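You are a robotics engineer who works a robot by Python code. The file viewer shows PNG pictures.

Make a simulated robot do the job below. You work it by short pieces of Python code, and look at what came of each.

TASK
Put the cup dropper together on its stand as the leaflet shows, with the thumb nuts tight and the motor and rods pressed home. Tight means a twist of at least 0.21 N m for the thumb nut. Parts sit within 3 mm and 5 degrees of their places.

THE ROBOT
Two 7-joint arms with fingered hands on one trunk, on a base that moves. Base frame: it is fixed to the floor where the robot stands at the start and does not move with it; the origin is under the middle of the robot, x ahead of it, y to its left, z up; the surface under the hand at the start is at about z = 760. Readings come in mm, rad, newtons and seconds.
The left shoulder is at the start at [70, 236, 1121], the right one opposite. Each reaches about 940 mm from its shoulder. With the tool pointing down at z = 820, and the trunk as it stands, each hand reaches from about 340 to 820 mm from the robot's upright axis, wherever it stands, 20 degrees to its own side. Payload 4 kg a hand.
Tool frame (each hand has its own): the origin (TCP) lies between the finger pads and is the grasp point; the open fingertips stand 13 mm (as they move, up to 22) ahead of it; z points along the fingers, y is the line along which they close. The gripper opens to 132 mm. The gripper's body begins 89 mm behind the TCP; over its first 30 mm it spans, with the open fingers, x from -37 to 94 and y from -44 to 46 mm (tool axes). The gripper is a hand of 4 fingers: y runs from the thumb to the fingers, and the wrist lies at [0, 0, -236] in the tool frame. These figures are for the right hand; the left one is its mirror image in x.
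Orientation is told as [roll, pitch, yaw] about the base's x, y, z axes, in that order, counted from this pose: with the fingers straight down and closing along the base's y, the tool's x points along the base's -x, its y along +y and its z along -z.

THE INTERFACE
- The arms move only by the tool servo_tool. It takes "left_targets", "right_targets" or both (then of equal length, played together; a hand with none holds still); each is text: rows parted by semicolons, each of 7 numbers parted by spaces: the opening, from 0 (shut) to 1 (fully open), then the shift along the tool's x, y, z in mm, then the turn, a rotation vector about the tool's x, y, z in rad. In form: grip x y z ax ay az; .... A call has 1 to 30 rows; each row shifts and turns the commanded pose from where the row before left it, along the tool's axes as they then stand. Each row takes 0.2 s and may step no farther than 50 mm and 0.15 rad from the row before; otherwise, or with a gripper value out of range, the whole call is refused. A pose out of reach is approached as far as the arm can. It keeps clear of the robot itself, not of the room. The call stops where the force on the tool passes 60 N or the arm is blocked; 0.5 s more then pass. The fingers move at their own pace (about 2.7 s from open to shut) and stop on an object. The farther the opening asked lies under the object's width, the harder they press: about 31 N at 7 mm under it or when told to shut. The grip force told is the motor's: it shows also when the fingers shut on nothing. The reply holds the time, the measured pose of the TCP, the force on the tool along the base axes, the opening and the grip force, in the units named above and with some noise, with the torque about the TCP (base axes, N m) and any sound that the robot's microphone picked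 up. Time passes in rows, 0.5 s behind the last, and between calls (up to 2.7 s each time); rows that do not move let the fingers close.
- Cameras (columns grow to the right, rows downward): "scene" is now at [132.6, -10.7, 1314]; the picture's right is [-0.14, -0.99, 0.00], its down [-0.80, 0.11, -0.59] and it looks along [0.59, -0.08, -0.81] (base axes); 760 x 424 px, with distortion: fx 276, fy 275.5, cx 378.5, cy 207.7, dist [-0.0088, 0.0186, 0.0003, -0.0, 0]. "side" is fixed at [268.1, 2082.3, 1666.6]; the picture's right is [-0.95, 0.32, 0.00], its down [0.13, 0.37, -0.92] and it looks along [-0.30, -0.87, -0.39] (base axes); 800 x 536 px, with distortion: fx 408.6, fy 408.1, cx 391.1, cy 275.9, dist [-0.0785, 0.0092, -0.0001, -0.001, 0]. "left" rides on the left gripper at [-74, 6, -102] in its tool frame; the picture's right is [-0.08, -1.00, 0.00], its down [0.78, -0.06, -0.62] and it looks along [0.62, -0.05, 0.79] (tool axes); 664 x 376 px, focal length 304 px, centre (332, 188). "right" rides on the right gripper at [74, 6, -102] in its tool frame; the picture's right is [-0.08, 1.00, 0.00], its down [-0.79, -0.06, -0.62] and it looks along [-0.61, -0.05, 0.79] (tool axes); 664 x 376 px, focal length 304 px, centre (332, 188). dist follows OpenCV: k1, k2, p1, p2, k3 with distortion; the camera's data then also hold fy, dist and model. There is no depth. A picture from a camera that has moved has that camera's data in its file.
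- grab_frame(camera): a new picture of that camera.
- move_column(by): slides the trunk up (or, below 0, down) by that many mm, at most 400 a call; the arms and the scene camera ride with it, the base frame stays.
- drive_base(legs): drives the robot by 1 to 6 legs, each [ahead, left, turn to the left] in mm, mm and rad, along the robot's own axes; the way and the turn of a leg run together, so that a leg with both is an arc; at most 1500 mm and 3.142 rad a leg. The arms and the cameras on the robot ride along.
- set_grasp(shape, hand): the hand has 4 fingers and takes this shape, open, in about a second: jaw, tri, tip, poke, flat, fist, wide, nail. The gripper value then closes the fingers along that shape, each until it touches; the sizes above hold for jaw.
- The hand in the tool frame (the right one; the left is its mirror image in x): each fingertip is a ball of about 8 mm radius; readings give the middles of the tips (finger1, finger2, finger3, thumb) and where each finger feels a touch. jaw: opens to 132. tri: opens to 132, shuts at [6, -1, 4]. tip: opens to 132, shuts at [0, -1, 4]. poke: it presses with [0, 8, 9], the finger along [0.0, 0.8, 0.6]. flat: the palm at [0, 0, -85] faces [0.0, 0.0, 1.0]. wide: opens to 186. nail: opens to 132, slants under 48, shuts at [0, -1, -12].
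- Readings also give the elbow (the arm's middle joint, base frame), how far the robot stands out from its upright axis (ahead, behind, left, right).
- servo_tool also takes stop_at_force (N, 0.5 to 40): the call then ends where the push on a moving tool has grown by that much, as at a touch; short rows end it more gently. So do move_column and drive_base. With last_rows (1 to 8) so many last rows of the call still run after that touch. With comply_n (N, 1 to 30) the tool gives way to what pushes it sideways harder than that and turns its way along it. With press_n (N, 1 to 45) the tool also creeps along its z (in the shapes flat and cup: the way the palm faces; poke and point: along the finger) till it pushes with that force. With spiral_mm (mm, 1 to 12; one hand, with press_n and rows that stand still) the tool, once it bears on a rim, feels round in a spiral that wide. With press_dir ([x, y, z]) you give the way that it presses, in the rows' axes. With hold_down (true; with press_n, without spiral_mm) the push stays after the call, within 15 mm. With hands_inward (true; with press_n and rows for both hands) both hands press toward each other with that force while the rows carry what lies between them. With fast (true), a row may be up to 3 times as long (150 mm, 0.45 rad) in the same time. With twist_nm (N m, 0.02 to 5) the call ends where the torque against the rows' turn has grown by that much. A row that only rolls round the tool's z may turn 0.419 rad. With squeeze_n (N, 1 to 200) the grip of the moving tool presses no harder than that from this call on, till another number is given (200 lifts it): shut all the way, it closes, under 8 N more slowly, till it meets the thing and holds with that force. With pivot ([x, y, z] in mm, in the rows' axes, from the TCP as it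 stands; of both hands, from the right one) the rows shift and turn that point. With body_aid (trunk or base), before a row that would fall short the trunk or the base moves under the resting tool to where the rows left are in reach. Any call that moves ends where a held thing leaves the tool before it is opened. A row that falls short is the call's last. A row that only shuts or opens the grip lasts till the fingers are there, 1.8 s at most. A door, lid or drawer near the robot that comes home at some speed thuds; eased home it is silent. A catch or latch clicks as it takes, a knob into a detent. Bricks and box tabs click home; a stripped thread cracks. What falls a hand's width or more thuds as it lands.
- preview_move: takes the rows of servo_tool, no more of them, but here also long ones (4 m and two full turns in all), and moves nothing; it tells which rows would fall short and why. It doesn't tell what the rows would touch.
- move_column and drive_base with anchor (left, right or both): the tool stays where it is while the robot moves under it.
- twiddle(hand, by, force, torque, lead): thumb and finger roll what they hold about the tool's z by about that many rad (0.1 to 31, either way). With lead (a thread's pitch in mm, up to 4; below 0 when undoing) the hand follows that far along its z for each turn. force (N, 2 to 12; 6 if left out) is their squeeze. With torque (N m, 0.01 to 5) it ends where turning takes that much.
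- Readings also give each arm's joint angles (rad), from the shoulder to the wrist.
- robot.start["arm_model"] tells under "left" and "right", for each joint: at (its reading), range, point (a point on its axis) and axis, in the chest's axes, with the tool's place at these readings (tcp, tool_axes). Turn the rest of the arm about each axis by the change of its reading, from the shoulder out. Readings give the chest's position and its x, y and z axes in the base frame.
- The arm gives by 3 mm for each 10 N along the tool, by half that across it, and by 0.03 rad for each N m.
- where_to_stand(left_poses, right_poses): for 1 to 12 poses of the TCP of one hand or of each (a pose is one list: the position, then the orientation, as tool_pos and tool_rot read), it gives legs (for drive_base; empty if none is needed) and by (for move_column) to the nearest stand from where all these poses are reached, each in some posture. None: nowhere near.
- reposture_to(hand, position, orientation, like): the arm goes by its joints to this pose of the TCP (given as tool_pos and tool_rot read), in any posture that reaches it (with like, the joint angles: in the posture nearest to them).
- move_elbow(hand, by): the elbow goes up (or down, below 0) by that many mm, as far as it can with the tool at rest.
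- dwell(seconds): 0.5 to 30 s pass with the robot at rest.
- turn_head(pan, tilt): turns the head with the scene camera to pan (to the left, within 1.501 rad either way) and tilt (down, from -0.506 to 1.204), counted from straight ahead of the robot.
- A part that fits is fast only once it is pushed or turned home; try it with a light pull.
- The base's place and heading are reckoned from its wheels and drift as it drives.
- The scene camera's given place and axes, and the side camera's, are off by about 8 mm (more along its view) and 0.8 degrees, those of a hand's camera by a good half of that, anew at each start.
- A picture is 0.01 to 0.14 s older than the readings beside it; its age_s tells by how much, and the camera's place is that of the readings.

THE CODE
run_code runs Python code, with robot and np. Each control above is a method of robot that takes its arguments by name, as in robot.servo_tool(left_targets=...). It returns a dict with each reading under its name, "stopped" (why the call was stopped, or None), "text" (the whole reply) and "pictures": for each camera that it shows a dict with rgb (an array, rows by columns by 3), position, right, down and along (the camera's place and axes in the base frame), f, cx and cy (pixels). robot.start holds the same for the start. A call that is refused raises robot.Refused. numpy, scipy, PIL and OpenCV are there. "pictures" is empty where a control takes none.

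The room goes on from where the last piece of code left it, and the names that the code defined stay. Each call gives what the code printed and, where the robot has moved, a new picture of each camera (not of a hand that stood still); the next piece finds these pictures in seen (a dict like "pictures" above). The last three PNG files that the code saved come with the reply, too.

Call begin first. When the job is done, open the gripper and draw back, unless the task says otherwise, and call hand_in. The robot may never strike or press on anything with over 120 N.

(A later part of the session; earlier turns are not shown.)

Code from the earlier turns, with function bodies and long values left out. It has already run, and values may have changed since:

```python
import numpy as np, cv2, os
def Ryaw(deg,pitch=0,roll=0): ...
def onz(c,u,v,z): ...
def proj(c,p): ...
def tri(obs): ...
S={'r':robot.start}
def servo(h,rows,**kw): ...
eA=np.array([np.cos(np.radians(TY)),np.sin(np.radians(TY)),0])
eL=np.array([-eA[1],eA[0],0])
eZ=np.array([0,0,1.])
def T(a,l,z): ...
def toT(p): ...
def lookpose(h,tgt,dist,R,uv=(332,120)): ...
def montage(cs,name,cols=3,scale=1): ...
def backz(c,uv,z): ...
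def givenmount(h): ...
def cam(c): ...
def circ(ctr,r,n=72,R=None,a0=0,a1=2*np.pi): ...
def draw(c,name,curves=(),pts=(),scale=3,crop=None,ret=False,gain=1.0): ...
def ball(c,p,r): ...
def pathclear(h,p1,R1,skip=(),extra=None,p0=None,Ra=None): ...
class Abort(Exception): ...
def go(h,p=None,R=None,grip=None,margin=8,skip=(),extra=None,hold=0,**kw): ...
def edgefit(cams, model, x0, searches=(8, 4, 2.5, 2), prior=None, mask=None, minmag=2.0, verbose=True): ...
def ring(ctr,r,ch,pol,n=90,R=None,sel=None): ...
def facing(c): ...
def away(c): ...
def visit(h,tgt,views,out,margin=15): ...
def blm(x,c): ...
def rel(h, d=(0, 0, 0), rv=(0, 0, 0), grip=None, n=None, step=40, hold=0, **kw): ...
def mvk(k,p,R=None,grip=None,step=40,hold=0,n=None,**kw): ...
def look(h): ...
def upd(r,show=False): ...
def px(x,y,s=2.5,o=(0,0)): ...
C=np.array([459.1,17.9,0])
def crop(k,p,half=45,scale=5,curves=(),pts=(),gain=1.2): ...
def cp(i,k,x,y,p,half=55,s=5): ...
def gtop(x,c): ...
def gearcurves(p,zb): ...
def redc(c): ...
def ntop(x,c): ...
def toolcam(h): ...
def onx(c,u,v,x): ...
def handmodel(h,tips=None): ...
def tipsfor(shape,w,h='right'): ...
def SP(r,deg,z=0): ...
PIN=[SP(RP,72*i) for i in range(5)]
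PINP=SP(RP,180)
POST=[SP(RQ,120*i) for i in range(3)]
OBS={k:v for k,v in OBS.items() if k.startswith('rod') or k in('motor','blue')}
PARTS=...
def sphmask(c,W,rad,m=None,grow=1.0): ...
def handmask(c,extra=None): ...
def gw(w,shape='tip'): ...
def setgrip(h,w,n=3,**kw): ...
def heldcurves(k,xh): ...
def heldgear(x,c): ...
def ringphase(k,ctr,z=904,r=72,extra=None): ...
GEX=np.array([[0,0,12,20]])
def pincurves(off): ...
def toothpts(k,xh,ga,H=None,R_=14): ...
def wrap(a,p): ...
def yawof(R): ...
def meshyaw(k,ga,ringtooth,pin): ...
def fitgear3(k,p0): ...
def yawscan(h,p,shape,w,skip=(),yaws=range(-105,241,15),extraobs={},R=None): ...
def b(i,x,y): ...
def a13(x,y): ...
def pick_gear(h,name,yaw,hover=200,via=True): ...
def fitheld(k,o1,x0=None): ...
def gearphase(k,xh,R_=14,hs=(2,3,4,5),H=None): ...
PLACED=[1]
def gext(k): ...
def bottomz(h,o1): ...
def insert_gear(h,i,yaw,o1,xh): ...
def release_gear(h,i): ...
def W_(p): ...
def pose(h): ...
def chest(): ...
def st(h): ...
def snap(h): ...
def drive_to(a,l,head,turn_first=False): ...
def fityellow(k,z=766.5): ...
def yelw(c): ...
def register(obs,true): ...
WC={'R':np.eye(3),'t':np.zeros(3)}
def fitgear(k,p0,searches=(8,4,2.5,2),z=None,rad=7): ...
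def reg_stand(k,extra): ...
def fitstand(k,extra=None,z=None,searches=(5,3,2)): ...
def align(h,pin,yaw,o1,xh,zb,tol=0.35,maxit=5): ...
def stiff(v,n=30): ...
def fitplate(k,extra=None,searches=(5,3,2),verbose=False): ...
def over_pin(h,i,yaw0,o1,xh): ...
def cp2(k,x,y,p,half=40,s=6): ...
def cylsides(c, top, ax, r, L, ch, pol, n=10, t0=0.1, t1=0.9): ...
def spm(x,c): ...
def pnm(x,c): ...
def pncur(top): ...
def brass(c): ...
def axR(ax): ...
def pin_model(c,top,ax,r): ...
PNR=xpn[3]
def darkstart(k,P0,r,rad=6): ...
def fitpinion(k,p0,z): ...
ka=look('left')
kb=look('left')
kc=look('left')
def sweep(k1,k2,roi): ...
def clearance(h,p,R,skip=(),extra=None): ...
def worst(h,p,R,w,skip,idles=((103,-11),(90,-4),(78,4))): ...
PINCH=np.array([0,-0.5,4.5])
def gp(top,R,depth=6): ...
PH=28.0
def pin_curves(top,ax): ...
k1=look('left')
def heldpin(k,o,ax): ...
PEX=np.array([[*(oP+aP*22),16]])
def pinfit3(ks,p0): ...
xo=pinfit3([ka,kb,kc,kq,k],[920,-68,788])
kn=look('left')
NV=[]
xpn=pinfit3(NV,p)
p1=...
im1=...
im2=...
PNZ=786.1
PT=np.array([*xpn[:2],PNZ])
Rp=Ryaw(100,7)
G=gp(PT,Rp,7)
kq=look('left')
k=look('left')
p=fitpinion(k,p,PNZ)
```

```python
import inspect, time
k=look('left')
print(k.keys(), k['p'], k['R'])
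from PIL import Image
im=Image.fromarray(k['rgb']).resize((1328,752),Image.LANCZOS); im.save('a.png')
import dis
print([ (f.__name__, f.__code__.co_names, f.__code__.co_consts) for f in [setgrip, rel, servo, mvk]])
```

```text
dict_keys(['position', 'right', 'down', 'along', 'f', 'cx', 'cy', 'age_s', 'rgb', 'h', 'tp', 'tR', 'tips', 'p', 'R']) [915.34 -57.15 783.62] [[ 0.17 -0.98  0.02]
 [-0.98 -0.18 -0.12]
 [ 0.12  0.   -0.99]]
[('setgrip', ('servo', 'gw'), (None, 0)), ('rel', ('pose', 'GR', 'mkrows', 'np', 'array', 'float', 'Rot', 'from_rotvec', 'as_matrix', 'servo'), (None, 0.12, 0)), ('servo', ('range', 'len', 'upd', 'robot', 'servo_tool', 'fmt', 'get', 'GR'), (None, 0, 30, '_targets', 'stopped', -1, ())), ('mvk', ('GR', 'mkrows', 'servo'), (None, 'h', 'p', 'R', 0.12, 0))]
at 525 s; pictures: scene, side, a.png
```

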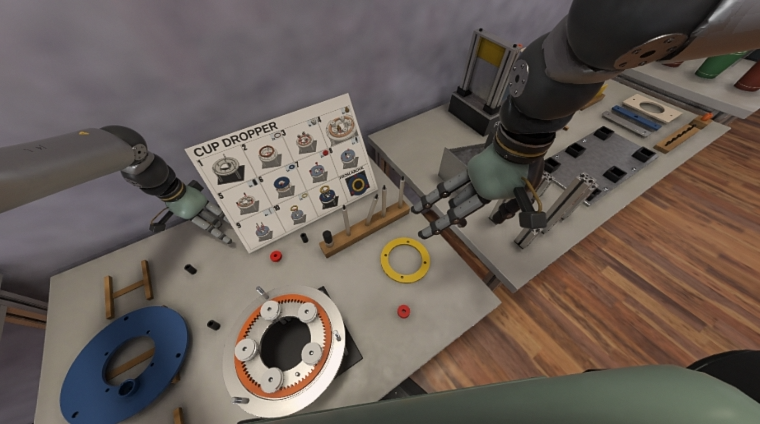

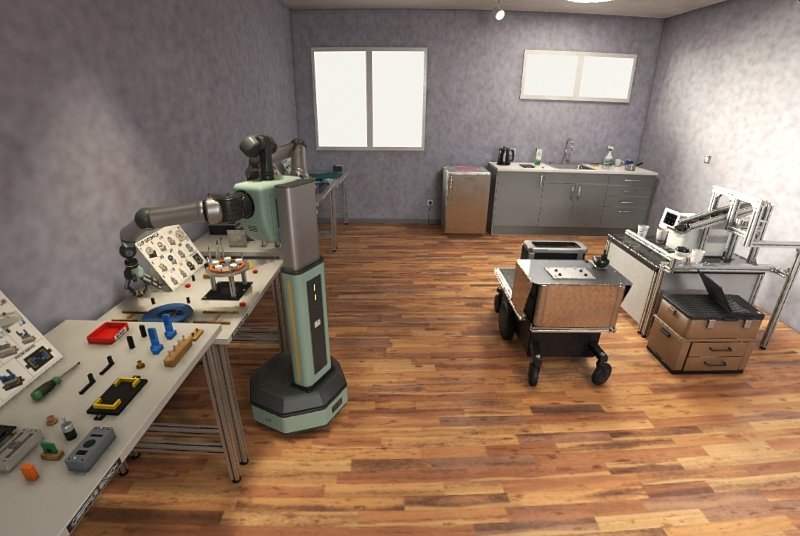

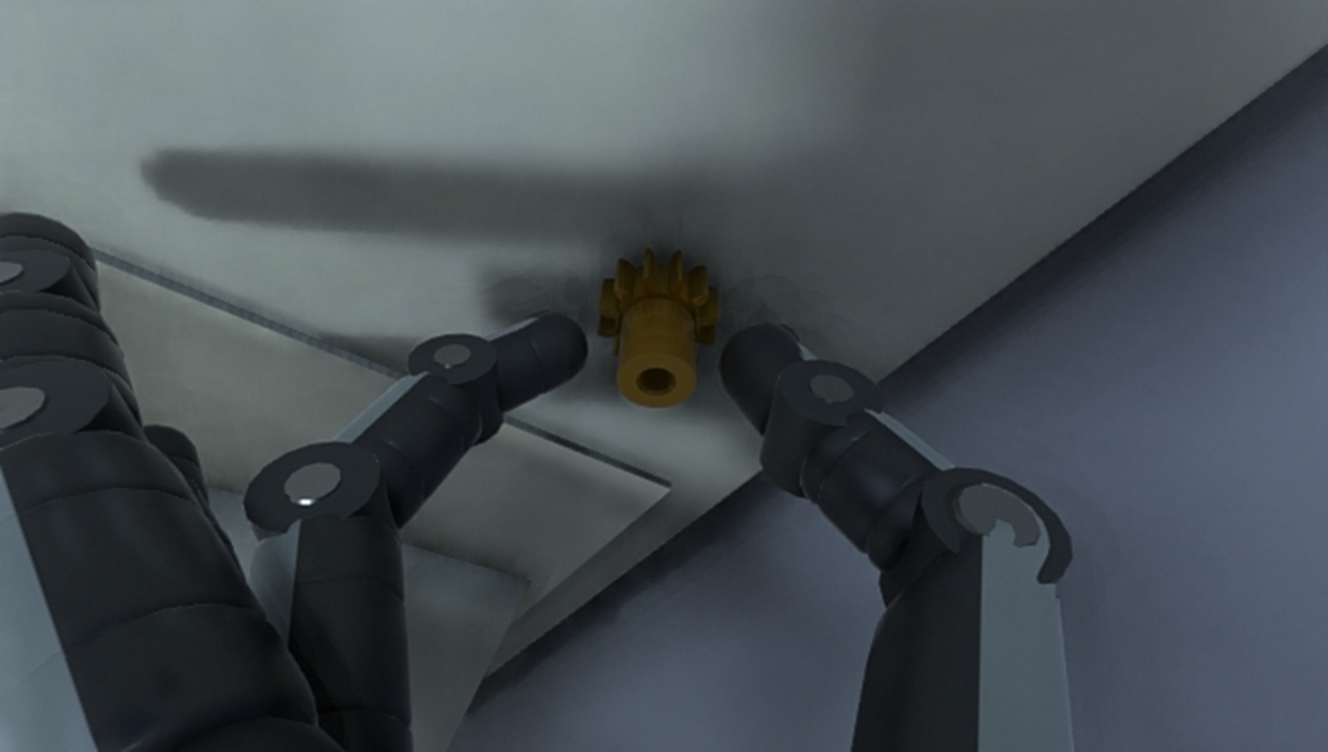

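```python
setgrip('left',19,n=3,squeeze_n=4)
st('left')
k=look('left')
def zoom(k,box,s=4,name='a.png',gain=1.6):
    x0,y0,x1,y1=box
    a=np.clip(k['rgb'][y0:y1,x0:x1].astype(float)*gain,0,255).astype(np.uint8)
    im=Image.fromarray(a).resize(((x1-x0)*s,(y1-y0)*s),Image.LANCZOS); im.save(name); return im
zoom(k,(230,100,430,260),5)
print(k['tips'])
for t in [k['tips'][1],k['tips'][3]]:
    print(proj(k,k['p']+k['R']@np.array(t)))
```

```text
left t 526.7 pos [915.3 -57.5 784.2] rot [  0.1   6.8 100.1] F [-0.4, -0.3, -0.5] M [-0.02, 0.0, 0.03] w 18.6 gf 0.1
[[-22.7 102.4 -12.1]
 [  0.1  16.5   4.9]
 [ 22.7 103.2 -13.3]
 [ -0.8 -18.5   3.9]]
[287.43 175.82]
[369.32 180.82]
at 527 s; pictures: scene, left, side, a.png
```

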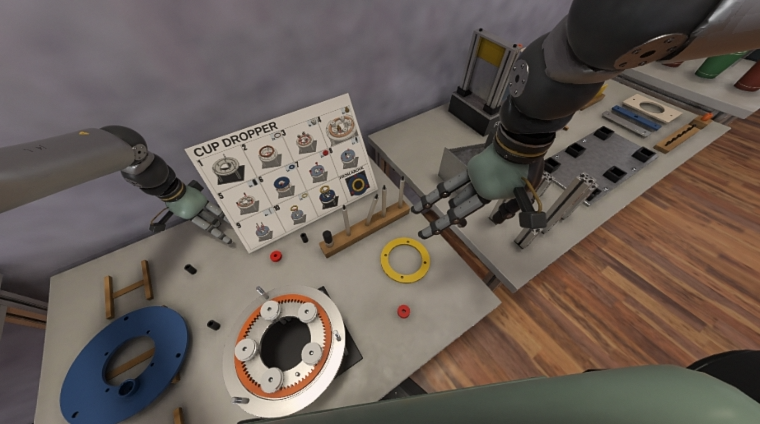

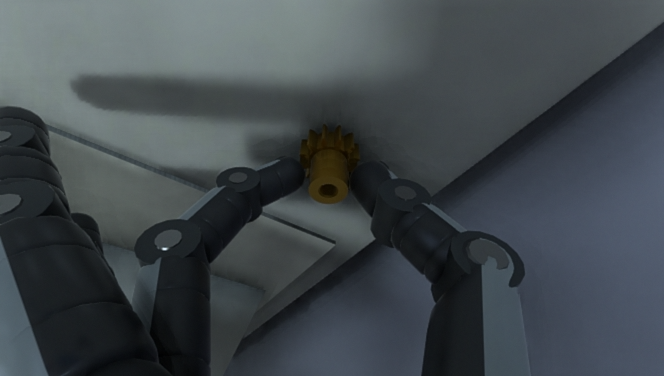

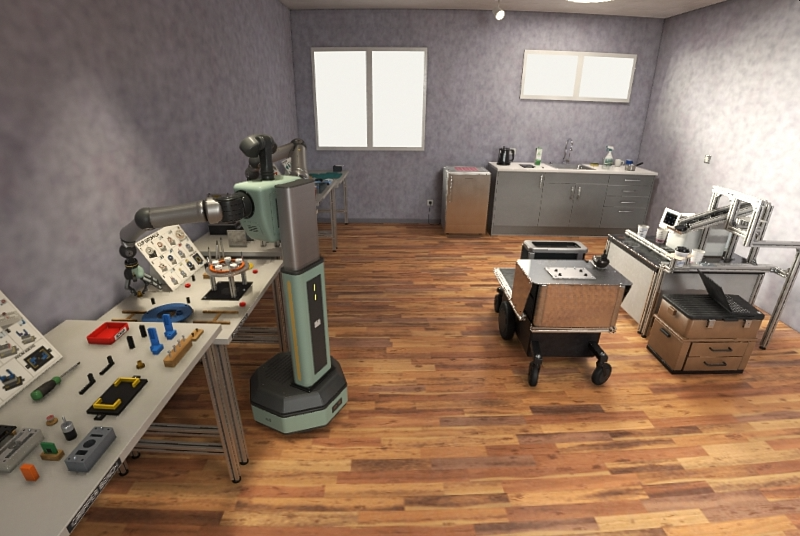

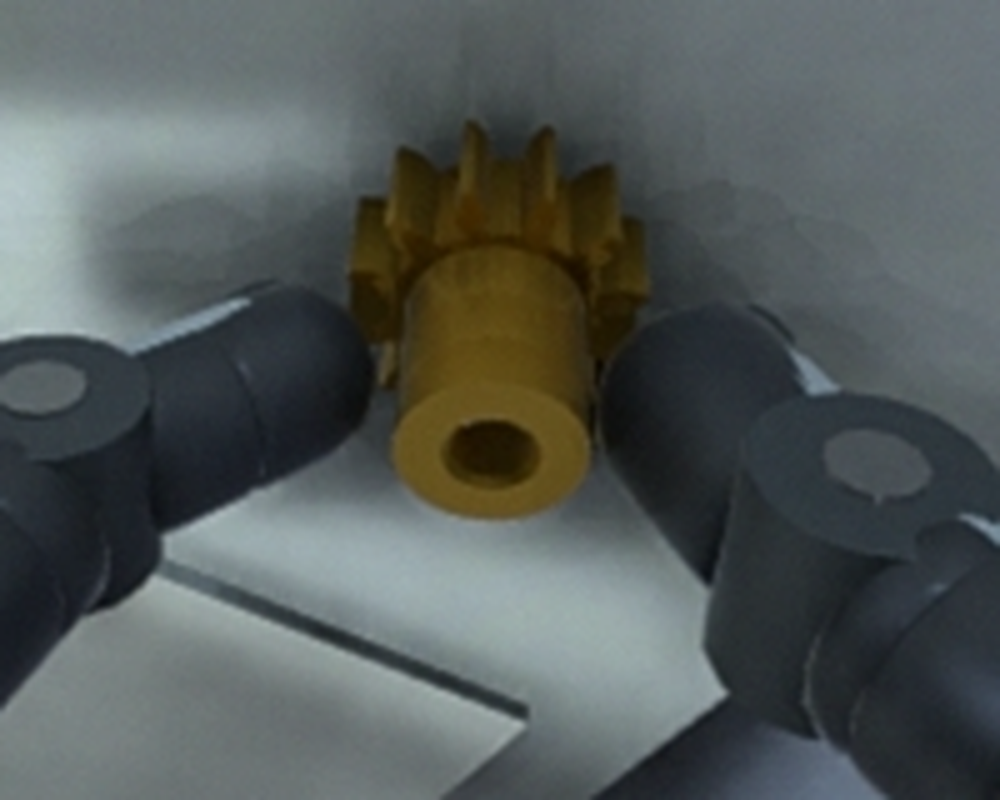

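```python
setgrip('left',0,n=5,squeeze_n=4)
st('left'); print(S['r']['stopped']); 
k=look('left')
zoom(k,(230,100,430,260),5)
print(k['tips']); print(S['r']['text'])
```

```text
left t 528.9 pos [914.1 -56.8 784.3] rot [  0.1   6.8 100.1] F [-0.5, 0.7, 0.8] M [0.02, -0.03, 0.02] w 9.5 gf 3.3
None
[[-22.9  87.   -0.9]
 [ -0.4  14.5   5.9]
 [ 23.   87.2  -0.7]
 [  0.1 -15.1   3.9]]
t: 529.5
left_tool_pos: [915.6, -49.8, 784.3]
left_tool_rot: [0.001, 0.118, 1.749]
left_wrist_force: [0.4, -0.6, 1.3]
left_mean force: [0.27, 0.29, 0.64]
left_moment: [0.01, 0.04, 0.0]
left_gripper_width: 9.5
left_finger_force: 4.2
left_shape: tip
left_fingertips: [[-22.9, 87.0, -0.9], [-0.4, 14.5, 5.9], [23.0, 87.2, -0.7], [0.1, -15.1, 3.9]]
left_touch: [-, [-0.7, 11.3, 9.4], -, [-0.9, -8.8, 7.0]]
left_joint angles: [1.532, 0.752, -2.061, 1.075, -0.974, 0.237, -0.206]
left_elbow: [735.8, 185.5, 1215.7]
right_tool_pos: [289.4, -304.8, 1070.5]
right_tool_rot: [-0.001, 0.004, -0.778]
right_wrist_force: [-0.5, 0.6, -0.4]
right_mean force: [-0.15, 0.2, -0.05]
right_moment: [-0.01, 0.01, -0.02]
right_gripper_width: 44.5
right_finger_force: 0.1
right_shape: tip
right_fingertips: [[22.5, 100.2, -10.1], [0.1, 29.7, 5.8], [-23.8, 103.3, -13.0], [0.6, -30.5, 2.9]]
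right_joint angles: [2.452, 0.836, -2.046, 2.419, -1.285, 0.531, 1.525]
right_elbow: [18.7, -407.2, 1428.0]
trunk travel left (down, up): [-719.0, 221.0]
robot x, y, heading: [176.5, 102.8, -0.781]
stands out: [676.0, 288.0, 531.0, 552.0]
chest position: [177.6, 99.5, 1240.3]
chest axes: [[0.7148, -0.6993, -0.0033], [0.6993, 0.7148, -0.0004], [0.0027, -0.0021, 1.0]]
head pan, tilt: [-0.141, 0.935]
at 529 s; pictures: scene, left, side, a.png
```

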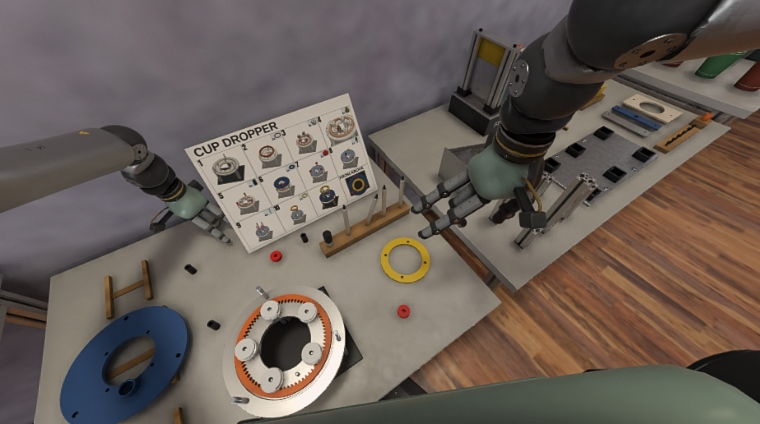

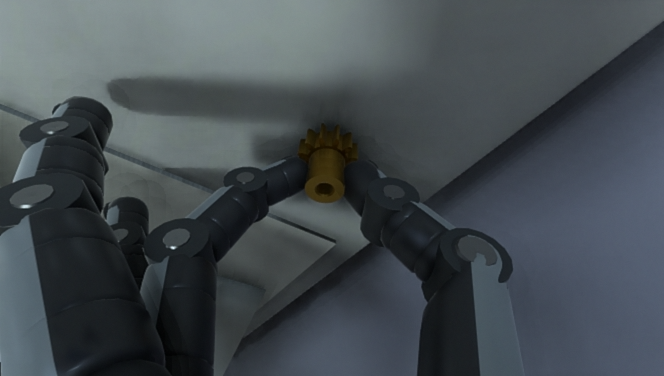

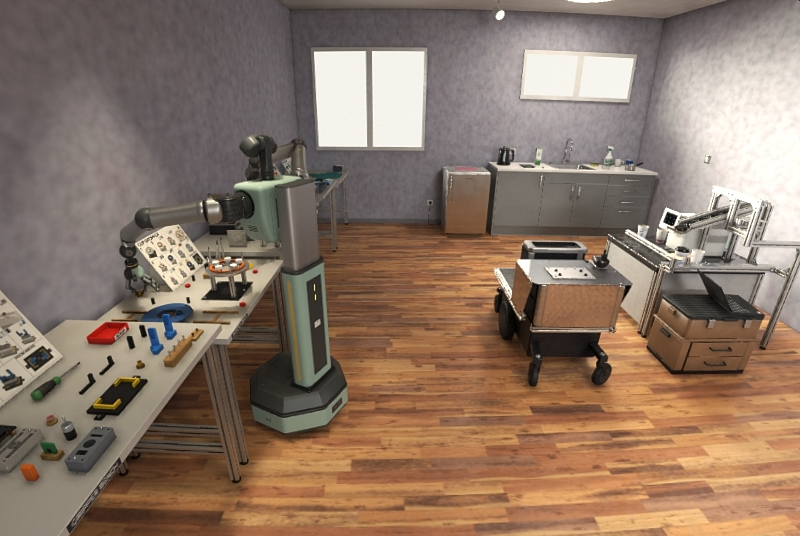

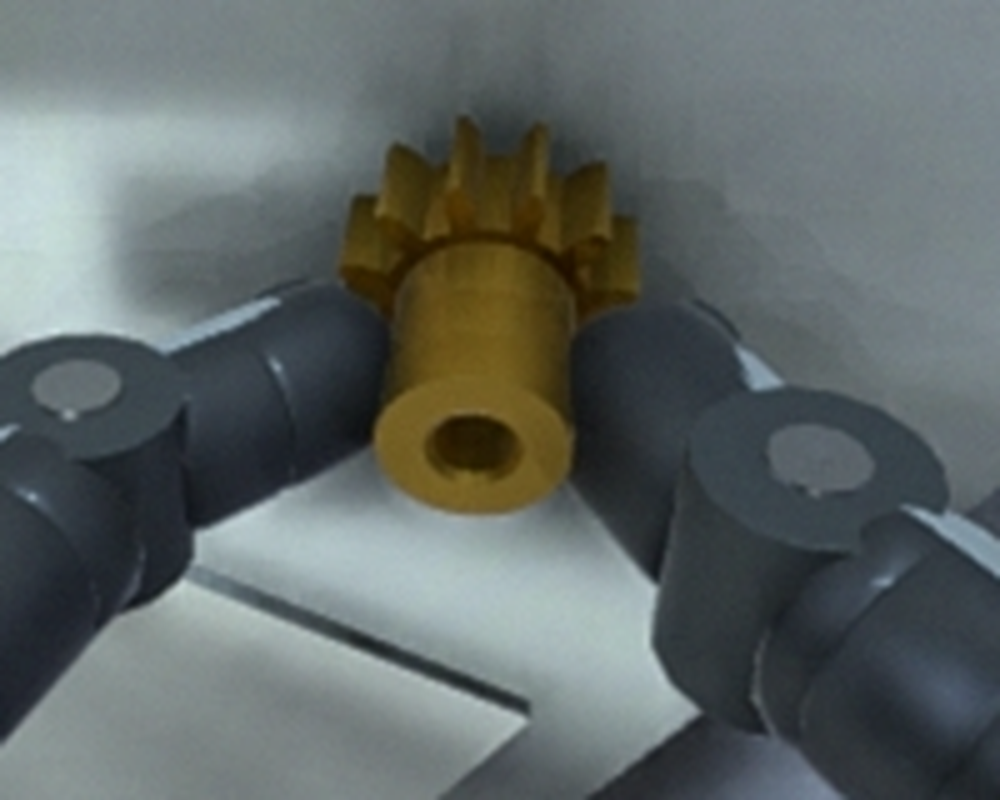

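```python
rel('left',d=(0,0,20),n=4,hold=1,squeeze_n=5)
st('left'); print(S['r']['stopped'], S['r'].get('left_touch'))
k=look('left')
zoom(k,(230,100,430,260),5)
print(k['tips'])
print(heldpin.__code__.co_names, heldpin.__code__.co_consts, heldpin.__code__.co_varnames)
```

```text
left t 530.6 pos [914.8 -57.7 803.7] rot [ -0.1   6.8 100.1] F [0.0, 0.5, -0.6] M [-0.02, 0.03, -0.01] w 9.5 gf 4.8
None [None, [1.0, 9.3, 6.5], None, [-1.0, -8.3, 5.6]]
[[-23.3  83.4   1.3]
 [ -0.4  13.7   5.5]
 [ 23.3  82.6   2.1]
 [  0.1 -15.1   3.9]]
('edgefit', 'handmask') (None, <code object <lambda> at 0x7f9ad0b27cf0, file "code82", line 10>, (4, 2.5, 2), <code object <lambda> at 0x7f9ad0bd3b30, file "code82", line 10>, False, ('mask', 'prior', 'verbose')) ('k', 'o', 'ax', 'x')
at 531 s; pictures: scene, left, side, a.png
```

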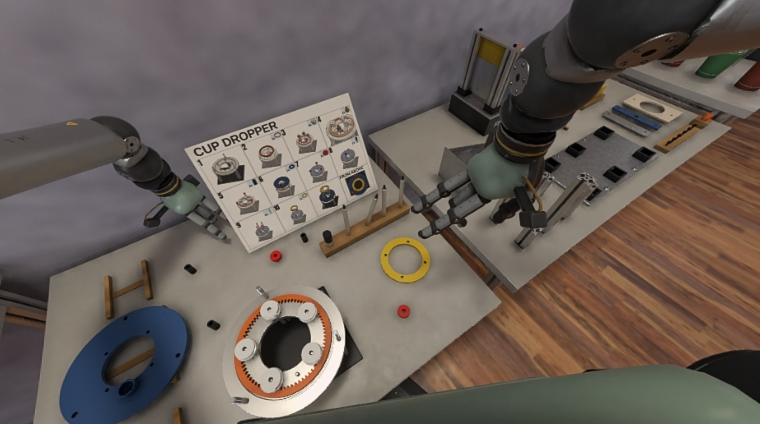

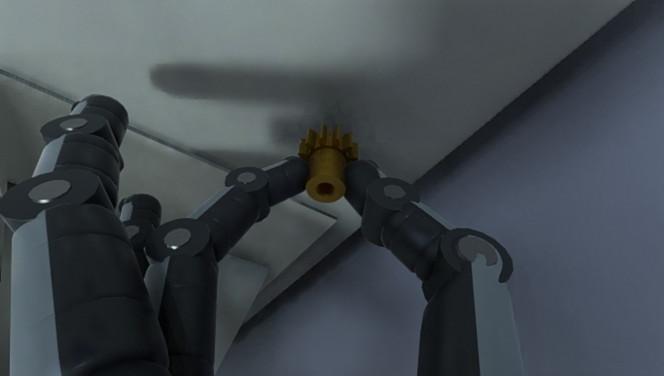

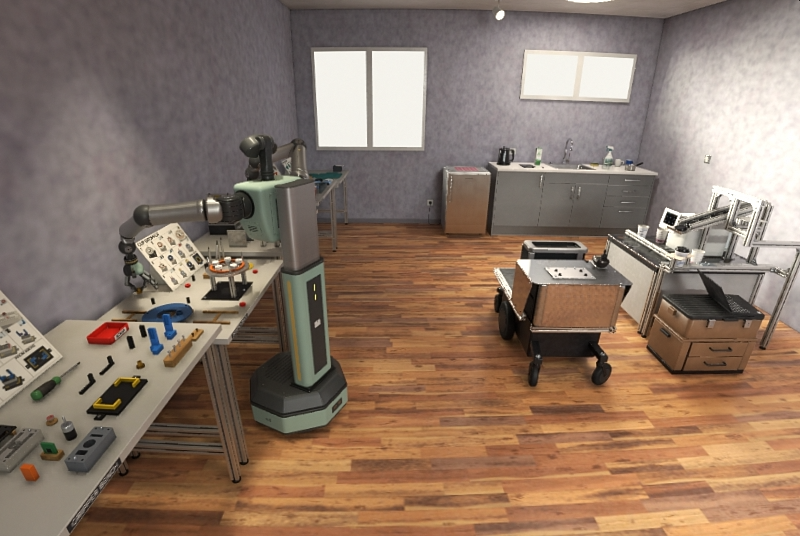

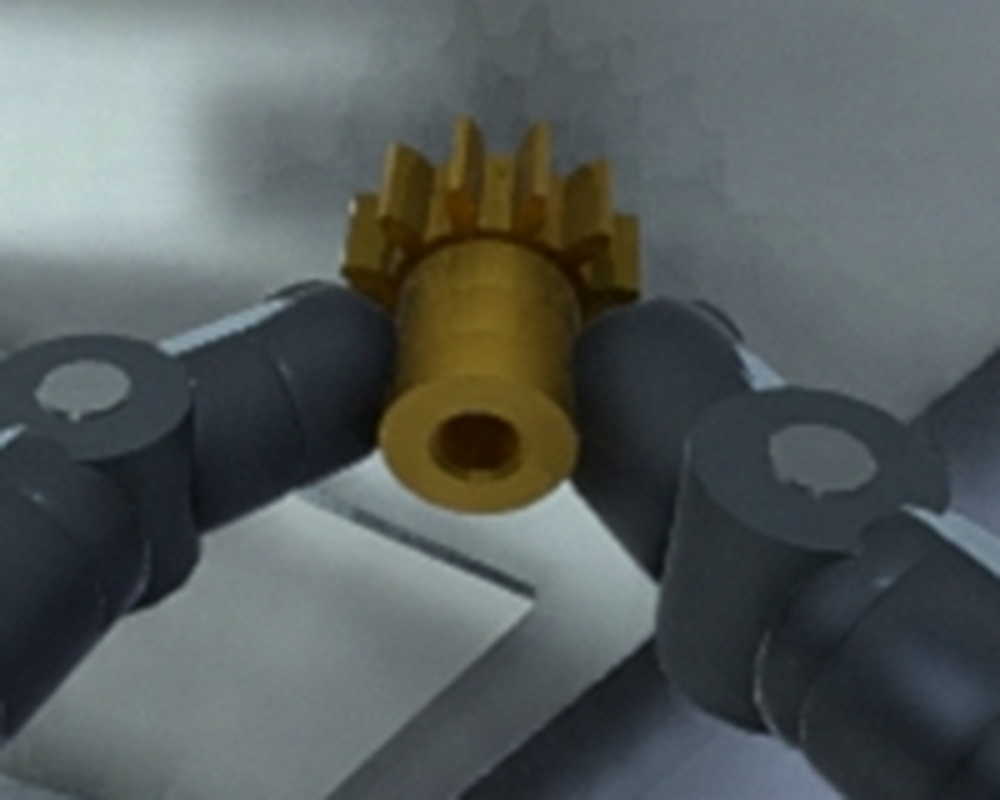

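```python
o0=k['R'].T@(np.array([916.7,-57.5,786.1+19.5])-k['p']); ax0=k['R'].T@np.array([0,0,1.])
print(o0,ax0)
try:
    res=heldpin(k,o0,ax0); print(res)
except Exception as e: print('ERR',e)
eA=T(1,0,0)-T(0,0,0); eL=T(0,1,0)-T(0,0,0)
p,R=pose('left'); print(toT(p))
w1=p+60*eL+np.array([0,0,5]); w2=p+110*eL-50*eA+np.array([0,0,60]); w3=T(720,330,1010)
print(OBS.keys())
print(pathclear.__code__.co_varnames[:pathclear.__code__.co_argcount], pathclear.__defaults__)
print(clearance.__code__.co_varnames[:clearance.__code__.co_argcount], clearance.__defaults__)
```

```text
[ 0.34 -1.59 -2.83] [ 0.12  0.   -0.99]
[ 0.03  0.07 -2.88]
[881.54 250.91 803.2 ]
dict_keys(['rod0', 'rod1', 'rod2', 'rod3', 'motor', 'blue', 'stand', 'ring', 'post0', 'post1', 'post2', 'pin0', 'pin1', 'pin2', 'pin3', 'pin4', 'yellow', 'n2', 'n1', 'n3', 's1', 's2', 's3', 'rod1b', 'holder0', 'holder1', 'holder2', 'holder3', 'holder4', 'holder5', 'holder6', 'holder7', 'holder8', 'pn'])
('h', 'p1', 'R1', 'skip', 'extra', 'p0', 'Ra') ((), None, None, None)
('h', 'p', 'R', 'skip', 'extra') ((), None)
at 531 s; pictures: none, as the robot has not moved
```

```python
OBS.pop('pn',None)
print(pathclear('left',w1,R), pathclear('left',w2,R,p0=w1,Ra=R), pathclear('left',w3,R,p0=w2,Ra=R))
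go('left',w1,R,margin=3,step=15); st('left')
go('left',w2,R,margin=5,step=20); st('left')
go('left',w3,R,margin=5,step=30); st('left')
k=look('left'); zoom(k,(230,100,430,260),5)
print(S['r'].get('left_touch'))
```

```text
(22.2, 'leaf') (23.9, 'wall') (62.9, 's1')
left t 532.6 pos [934.8   0.3 808.8] rot [  0.2   6.8 100.1] F [-0.4, 0.4, -1.2] M [-0.03, 0.01, 0.01] w 9.5 gf 4.7
left t 534.0 pos [901.6  63.  862. ] rot [  0.1   6.8 100.1] F [0.5, 0.3, -0.3] M [-0.01, -0.01, 0.0] w 9.5 gf 4.9
left t 535.8 pos [ 792.    68.  1009.3] rot [  0.1   6.9 100.3] F [-0.7, -0.6, 0.3] M [0.0, 0.02, -0.01] w 9.4 gf 5.0
[None, [-0.3, 9.0, 6.1], None, [-0.1, -8.3, 5.0]]
at 536 s; pictures: scene, left, side, a.png
```

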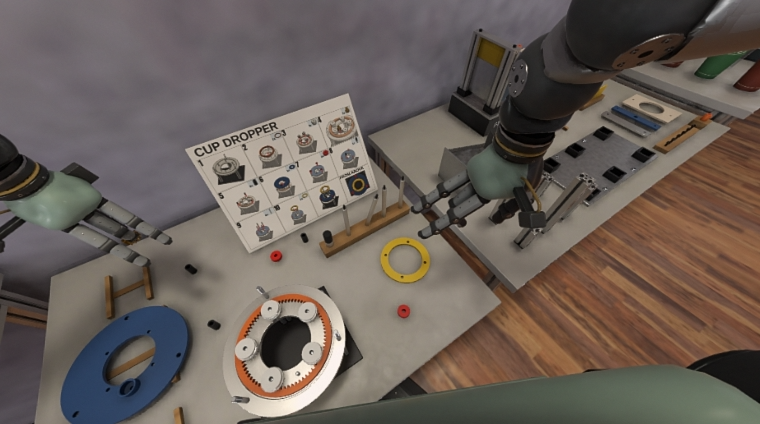

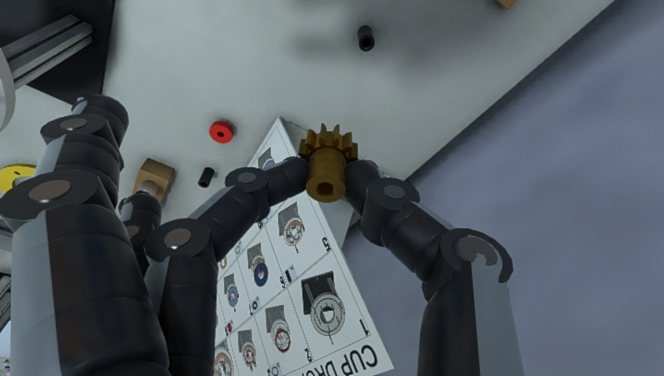

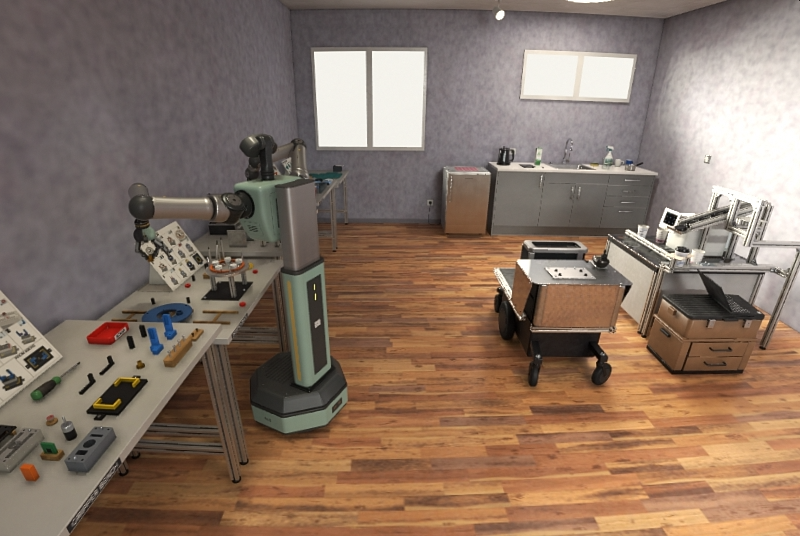

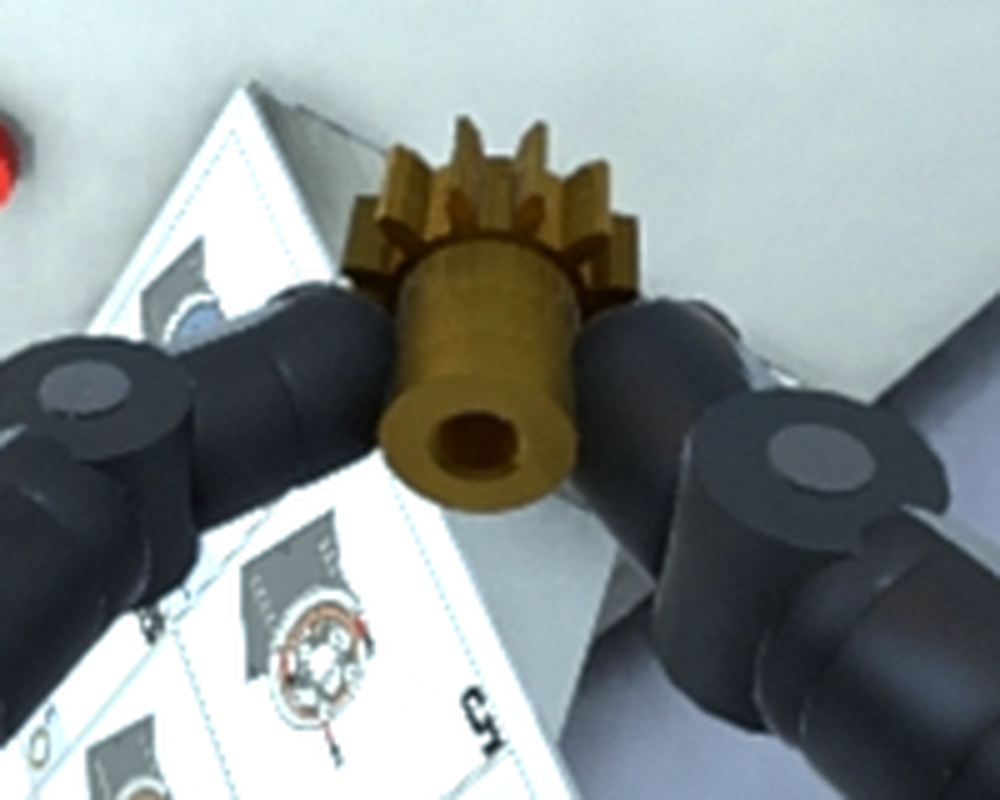

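```python
import dis
cv=pin_curves(np.array([0,0,0.]),np.array([0,0,1.]))
print(type(cv),len(cv)); 
for c in cv: print(type(c), getattr(c,'shape',None) if not isinstance(c,(tuple,list,dict)) else [ (type(x),getattr(x,'shape',x)) for x in (c.values() if isinstance(c,dict) else c)])
m=pin_model(k,k['p']+k['R']@res,k['R']@ax0,PNR)
for c in m: print(type(c), [ (type(x),getattr(x,'shape',x)) for x in (c.values() if isinstance(c,dict) else c)], list(c.keys()) if isinstance(c,dict) else '')
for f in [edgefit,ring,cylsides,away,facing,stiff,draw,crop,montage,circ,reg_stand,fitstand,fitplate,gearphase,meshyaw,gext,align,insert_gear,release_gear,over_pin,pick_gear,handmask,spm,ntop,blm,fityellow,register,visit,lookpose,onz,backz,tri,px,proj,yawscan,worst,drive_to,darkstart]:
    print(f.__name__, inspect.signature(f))
print(PNR,PH,PINCH,GEX,PEX,PINP,PIN,POST,PLACED,WC)
```

```text
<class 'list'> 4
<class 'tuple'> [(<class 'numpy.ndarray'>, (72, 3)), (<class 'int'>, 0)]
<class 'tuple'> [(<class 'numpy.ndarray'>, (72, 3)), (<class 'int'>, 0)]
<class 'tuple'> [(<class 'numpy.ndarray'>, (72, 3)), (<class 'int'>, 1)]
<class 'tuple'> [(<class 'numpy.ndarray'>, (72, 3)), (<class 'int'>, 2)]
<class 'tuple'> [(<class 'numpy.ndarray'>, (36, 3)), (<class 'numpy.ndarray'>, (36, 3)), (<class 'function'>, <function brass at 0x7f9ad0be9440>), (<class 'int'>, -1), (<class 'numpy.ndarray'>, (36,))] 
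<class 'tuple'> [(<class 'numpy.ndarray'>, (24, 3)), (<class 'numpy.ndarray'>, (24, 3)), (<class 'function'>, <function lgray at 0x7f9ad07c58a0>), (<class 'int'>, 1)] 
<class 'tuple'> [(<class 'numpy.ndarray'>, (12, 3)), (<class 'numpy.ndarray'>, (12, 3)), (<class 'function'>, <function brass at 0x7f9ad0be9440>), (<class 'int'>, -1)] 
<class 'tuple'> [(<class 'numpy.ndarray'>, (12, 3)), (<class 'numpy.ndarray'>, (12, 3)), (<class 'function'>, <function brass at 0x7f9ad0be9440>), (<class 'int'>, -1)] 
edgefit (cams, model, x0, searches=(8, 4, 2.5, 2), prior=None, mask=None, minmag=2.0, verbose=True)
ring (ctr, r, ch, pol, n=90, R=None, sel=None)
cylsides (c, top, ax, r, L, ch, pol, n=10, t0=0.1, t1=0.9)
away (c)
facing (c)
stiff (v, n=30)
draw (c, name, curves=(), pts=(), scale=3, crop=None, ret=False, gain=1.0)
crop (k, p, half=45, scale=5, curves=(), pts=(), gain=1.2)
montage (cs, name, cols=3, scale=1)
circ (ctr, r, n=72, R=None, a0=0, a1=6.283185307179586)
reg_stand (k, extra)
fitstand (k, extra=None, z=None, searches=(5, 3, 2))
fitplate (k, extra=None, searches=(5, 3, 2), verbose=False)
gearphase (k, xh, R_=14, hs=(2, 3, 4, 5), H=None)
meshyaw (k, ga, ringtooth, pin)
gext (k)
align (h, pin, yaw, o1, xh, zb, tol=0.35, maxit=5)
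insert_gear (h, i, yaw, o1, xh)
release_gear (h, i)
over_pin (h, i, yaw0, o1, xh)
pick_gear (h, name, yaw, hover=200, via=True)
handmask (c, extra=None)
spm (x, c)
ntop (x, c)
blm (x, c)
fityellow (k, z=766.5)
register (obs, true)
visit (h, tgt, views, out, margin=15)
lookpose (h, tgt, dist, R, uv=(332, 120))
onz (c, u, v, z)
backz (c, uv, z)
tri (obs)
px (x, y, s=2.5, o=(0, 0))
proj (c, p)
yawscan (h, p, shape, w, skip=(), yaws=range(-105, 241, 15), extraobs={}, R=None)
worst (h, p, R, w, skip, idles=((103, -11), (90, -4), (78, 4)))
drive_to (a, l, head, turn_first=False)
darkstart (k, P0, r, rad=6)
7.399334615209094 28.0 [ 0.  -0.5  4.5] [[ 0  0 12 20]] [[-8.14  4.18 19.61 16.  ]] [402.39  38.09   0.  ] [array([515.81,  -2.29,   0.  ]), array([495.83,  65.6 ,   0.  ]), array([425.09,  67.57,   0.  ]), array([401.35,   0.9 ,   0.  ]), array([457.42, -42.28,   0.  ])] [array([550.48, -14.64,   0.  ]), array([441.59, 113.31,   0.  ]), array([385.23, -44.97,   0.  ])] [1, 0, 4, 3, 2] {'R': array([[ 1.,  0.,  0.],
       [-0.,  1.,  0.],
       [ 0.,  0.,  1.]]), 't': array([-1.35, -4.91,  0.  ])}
at 536 s; pictures: none, as the robot has not moved
```

```python
from scipy.optimize import least_squares
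from scipy.spatial.transform import Rotation as Rot
def zp(x,y,box=(230,100),s=5): return np.array([box[0]+(x+0.5)/s-0.5, box[1]+(y+0.5)/s-0.5])
tipsb=[zp(352,196),zp(394,146),zp(463,118),zp(541,123),zp(606,161),zp(637,215)]
tipst=[zp(342,272),zp(378,214),None,None,zp(610,237),zp(640,294)]
rim=[zp(380,441),zp(579,447),zp(478,512),zp(478,375)]
def frame(x):
    o=x[:3]; Rm=Rot.from_rotvec([x[3],x[4],0]).as_matrix()
    return o,Rm
def pts_model(x,k):
    o,Rm=frame(x); ph,Rt,H,Ht=x[5:9]
    B=[];Tt=[]
    for i in range(6):
        a=ph+np.radians(30)*(i-2.5)
        d=np.array([-np.cos(a),-np.sin(a),0])*Rt
        B.append(k['p']+k['R']@(o+Rm@(d+[0,0,H]))); Tt.append(k['p']+k['R']@(o+Rm@(d+[0,0,H-Ht])))
    return B,Tt
def resid(x):
    B,Tt=pts_model(x,k); r=[]
    for b,u in zip(B,tipsb): r+=list(proj(k,b)-u)
    for b,u in zip(Tt,tipst):
        if u is not None: r+=list(0.5*(proj(k,b)-u))
    o,Rm=frame(x)
    a=np.linspace(0,2*np.pi,360); P=np.array([proj(k,k['p']+k['R']@(o+Rm@np.array([np.cos(t),np.sin(t),0])*x[9])) for t in a[::2]])
    r+=[2*(P[:,0].min()-rim[0][0]),2*(P[:,0].max()-rim[1][0]),2*(P[:,1].max()-rim[2][1]),(P[:,1].min()-rim[3][1])]
    r+=[(x[2]+2.85)/0.7,(x[7]-27.5)/1.0,(x[6]-14)/0.5,(x[8]-10)/1,(x[9]-7.6)/0.4]
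    return np.array(r)
x0=np.array([0,0,-2.9,0,-0.12,0,14,27.5,10,7.6])
sol=least_squares(resid,x0); x=sol.x; print(np.round(x,3),np.round(sol.fun,2))
o,Rm=frame(x); print('axis down in tool',Rm[:,2],'bottom',o+Rm[:,2]*x[7],'deg',np.degrees(x[3:6]))
cov=np.linalg.inv(sol.jac.T@sol.jac)*0.25; print(np.round(np.sqrt(np.diag(cov)),3))
```

```text
[-0.19  0.11 -2.86  0.02 -0.14 -0.01 13.63 27.26 10.43  8.06] [ 0.22  0.19 -0.42 -0.24 -0.24 -0.29  0.18 -0.09  0.13 -0.05  0.06  0.56 -0.15 -0.23  0.31  0.3  -0.21 -0.35  0.01 -0.27  0.32 -0.28  0.06  0.09 -0.01 -0.24
 -0.74  0.43  1.16]
axis down in tool [-0.14 -0.02  0.99] bottom [-4.04 -0.45 24.13] deg [ 1.19 -8.13 -0.64]
[0.3  0.07 0.34 0.01 0.01 0.01 0.11 0.33 0.32 0.07]
at 536 s; pictures: none, as the robot has not moved
```

```python
PNO=o.copy(); PNA=Rm[:,2].copy(); PNB=o+Rm[:,2]*x[7]; PNPH=x[5]; PNRm=Rm.copy()
r=upd(robot.drive_base(legs=[[-170,0,0]])); print(S['r']['stopped'], S['r']['robot x, y, heading']); st('left')
print(gext(k) if False else '')
yawscan('left',np.array([PINP[0],PINP[1],922]),'tip',10,skip=('stand','ring'),yaws=range(25,130,15))
```

```text
None [55.1, 223.4, -0.765]
left t 538.3 pos [ 672.  190. 1010.] rot [  0.    6.9 100.4] F [-0.3, 0.5, -1.2] M [-0.03, -0.02, -0.02] w 9.4 gf 5.0
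at 538 s; pictures: scene, right, left, side
```

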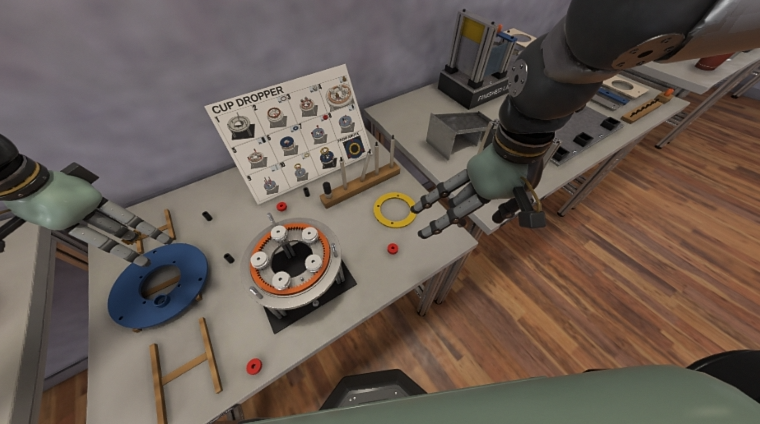

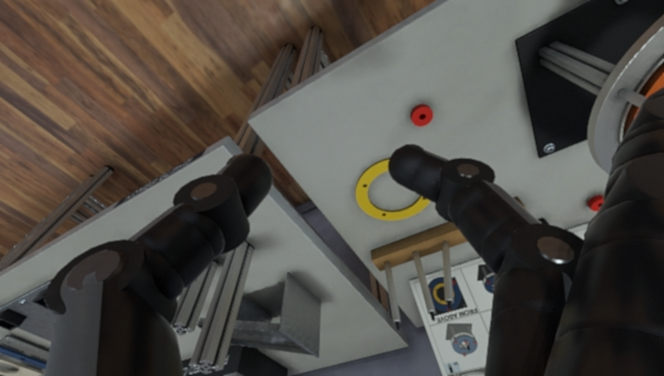

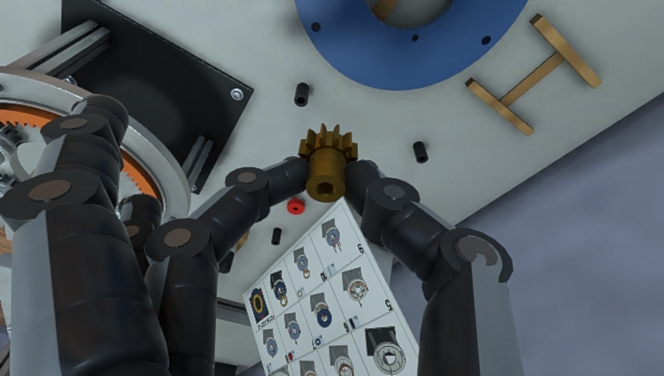

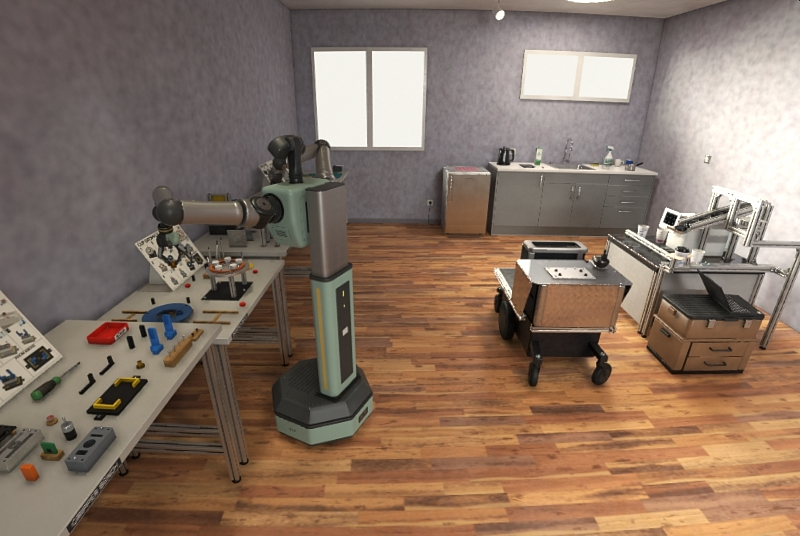

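```python
def Ralign(yaw,a):
    a=np.array(a,float); a/=np.linalg.norm(a)
    v=np.cross(a,[0,0,1.]); s=np.linalg.norm(v)
    Q=Rot.from_rotvec(v/s*np.arcsin(s)).as_matrix() if s>1e-9 else np.eye(3)
    return Ryaw(yaw)@Q
for yaw in (55,62,70,78,85):
    Rp=Ralign(yaw,PNA); pt=np.array([PINP[0],PINP[1],894.])-Rp@PNB
    print(yaw,np.round(pt,1),worst('left',pt,Rp,10,('stand','ring')),worst('left',pt,Rp,26,('stand','ring')))
Rp=Ralign(70,PNA); pt=np.array([PINP[0],PINP[1],894.])-Rp@PNB
go('left',np.array([560,150,1020.]),Ralign(85,PNA)); st('left')
go('left',pt+[0,0,75],Rp); st('left')
k=look('left')
print(gext(k))
```

```text
55 [402.1  37.6 918.5] (3.4, 'pin3') (2.9, 'pin3')
62 [402.2  37.5 918.5] (5.3, 'pin3') (5.6, 'pin3')
70 [402.2  37.5 918.5] (7.2, 'pin3') (8.6, 'pin3')
78 [402.3  37.5 918.5] (5.9, 'pin2') (7.0, 'pin2')
85 [402.4  37.5 918.5] (3.5, 'pin2') (4.0, 'pin2')
left t 539.4 pos [ 558.5  149.6 1019.9] rot [ 1.   8.2 85.1] F [0.6, 0.1, -0.7] M [0.02, -0.01, 0.01] w 9.4 gf 5.4
left t 541.6 pos [405.4  35.6 992.5] rot [ 1.7  8.1 70.2] F [0.3, 0.1, -0.3] M [-0.01, -0.02, 0.0] w 9.4 gf 5.2
[[np.float64(404.92416517313217), np.float64(35.29509650262964), np.float64(987.9930725581288), 21], [np.float64(403.96028230123784), np.float64(33.690370120843234), np.float64(975.1285561253643), 17], [np.float64(495.83073886685634), np.float64(65.59583652998248), np.float64(914.0), 21], [np.float64(515.8118586577953), np.float64(-2.294184498965354), np.float64(914.0), 21], [np.float64(457.41911734884116), np.float64(-42.27652892542934), np.float64(914.0), 21], [np.float64(401.34929873268857), np.float64(0.9030442980588447), np.float64(914.0), 21], [np.float64(425.08898639381874), np.float64(67.57183259635337), np.float64(914.0), 21]]
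at 542 s; pictures: scene, left, side
```

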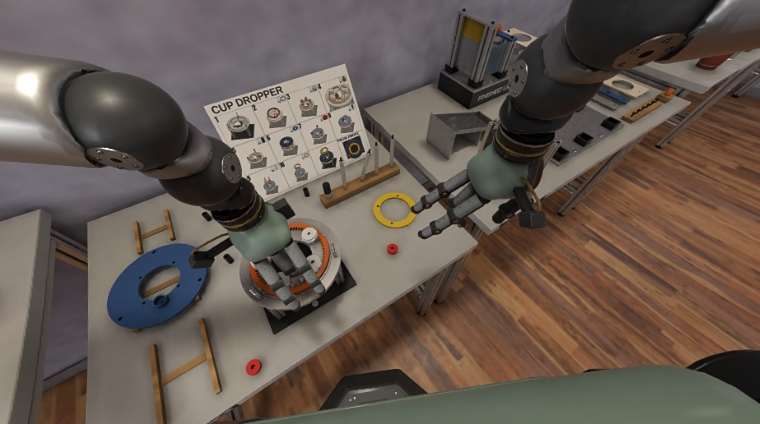

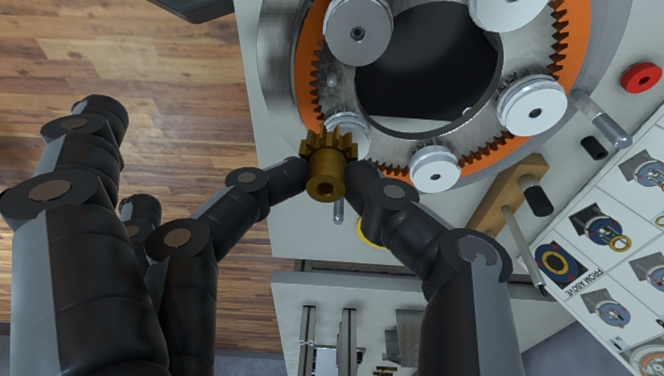

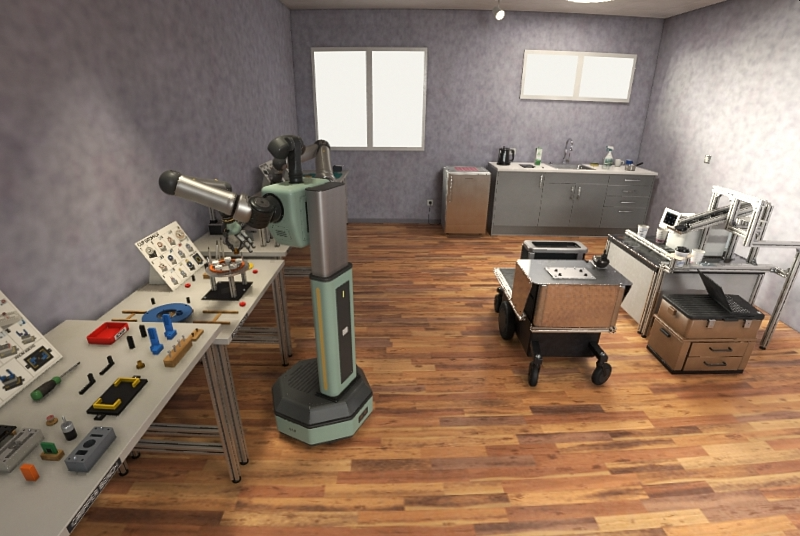

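```python
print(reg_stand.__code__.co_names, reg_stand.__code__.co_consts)
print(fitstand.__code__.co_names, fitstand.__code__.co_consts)
print(fitstand(k,gext(k)))
print(reg_stand(k,gext(k)), WC)
k=look('left'); print(fitstand(k,gext(k)))
cv=[(circ(np.array([PINP[0],PINP[1],z]),3),0) for z in (894,905)]+[(circ(np.array([C[0],C[1],894.]),46),1)]+[(circ(np.array([p[0],p[1],921.]),3),2) for p in PIN]
draw(k,'a.png',curves=cv,scale=3,crop=(220,0,660,240))
```

```text
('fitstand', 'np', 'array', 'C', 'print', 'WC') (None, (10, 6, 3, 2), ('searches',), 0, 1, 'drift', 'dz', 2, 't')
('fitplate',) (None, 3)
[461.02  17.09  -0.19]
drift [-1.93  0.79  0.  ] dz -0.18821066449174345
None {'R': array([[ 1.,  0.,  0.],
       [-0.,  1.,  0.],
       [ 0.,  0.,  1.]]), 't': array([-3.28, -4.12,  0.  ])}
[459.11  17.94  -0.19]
at 543 s; pictures: scene, side, a.png
```

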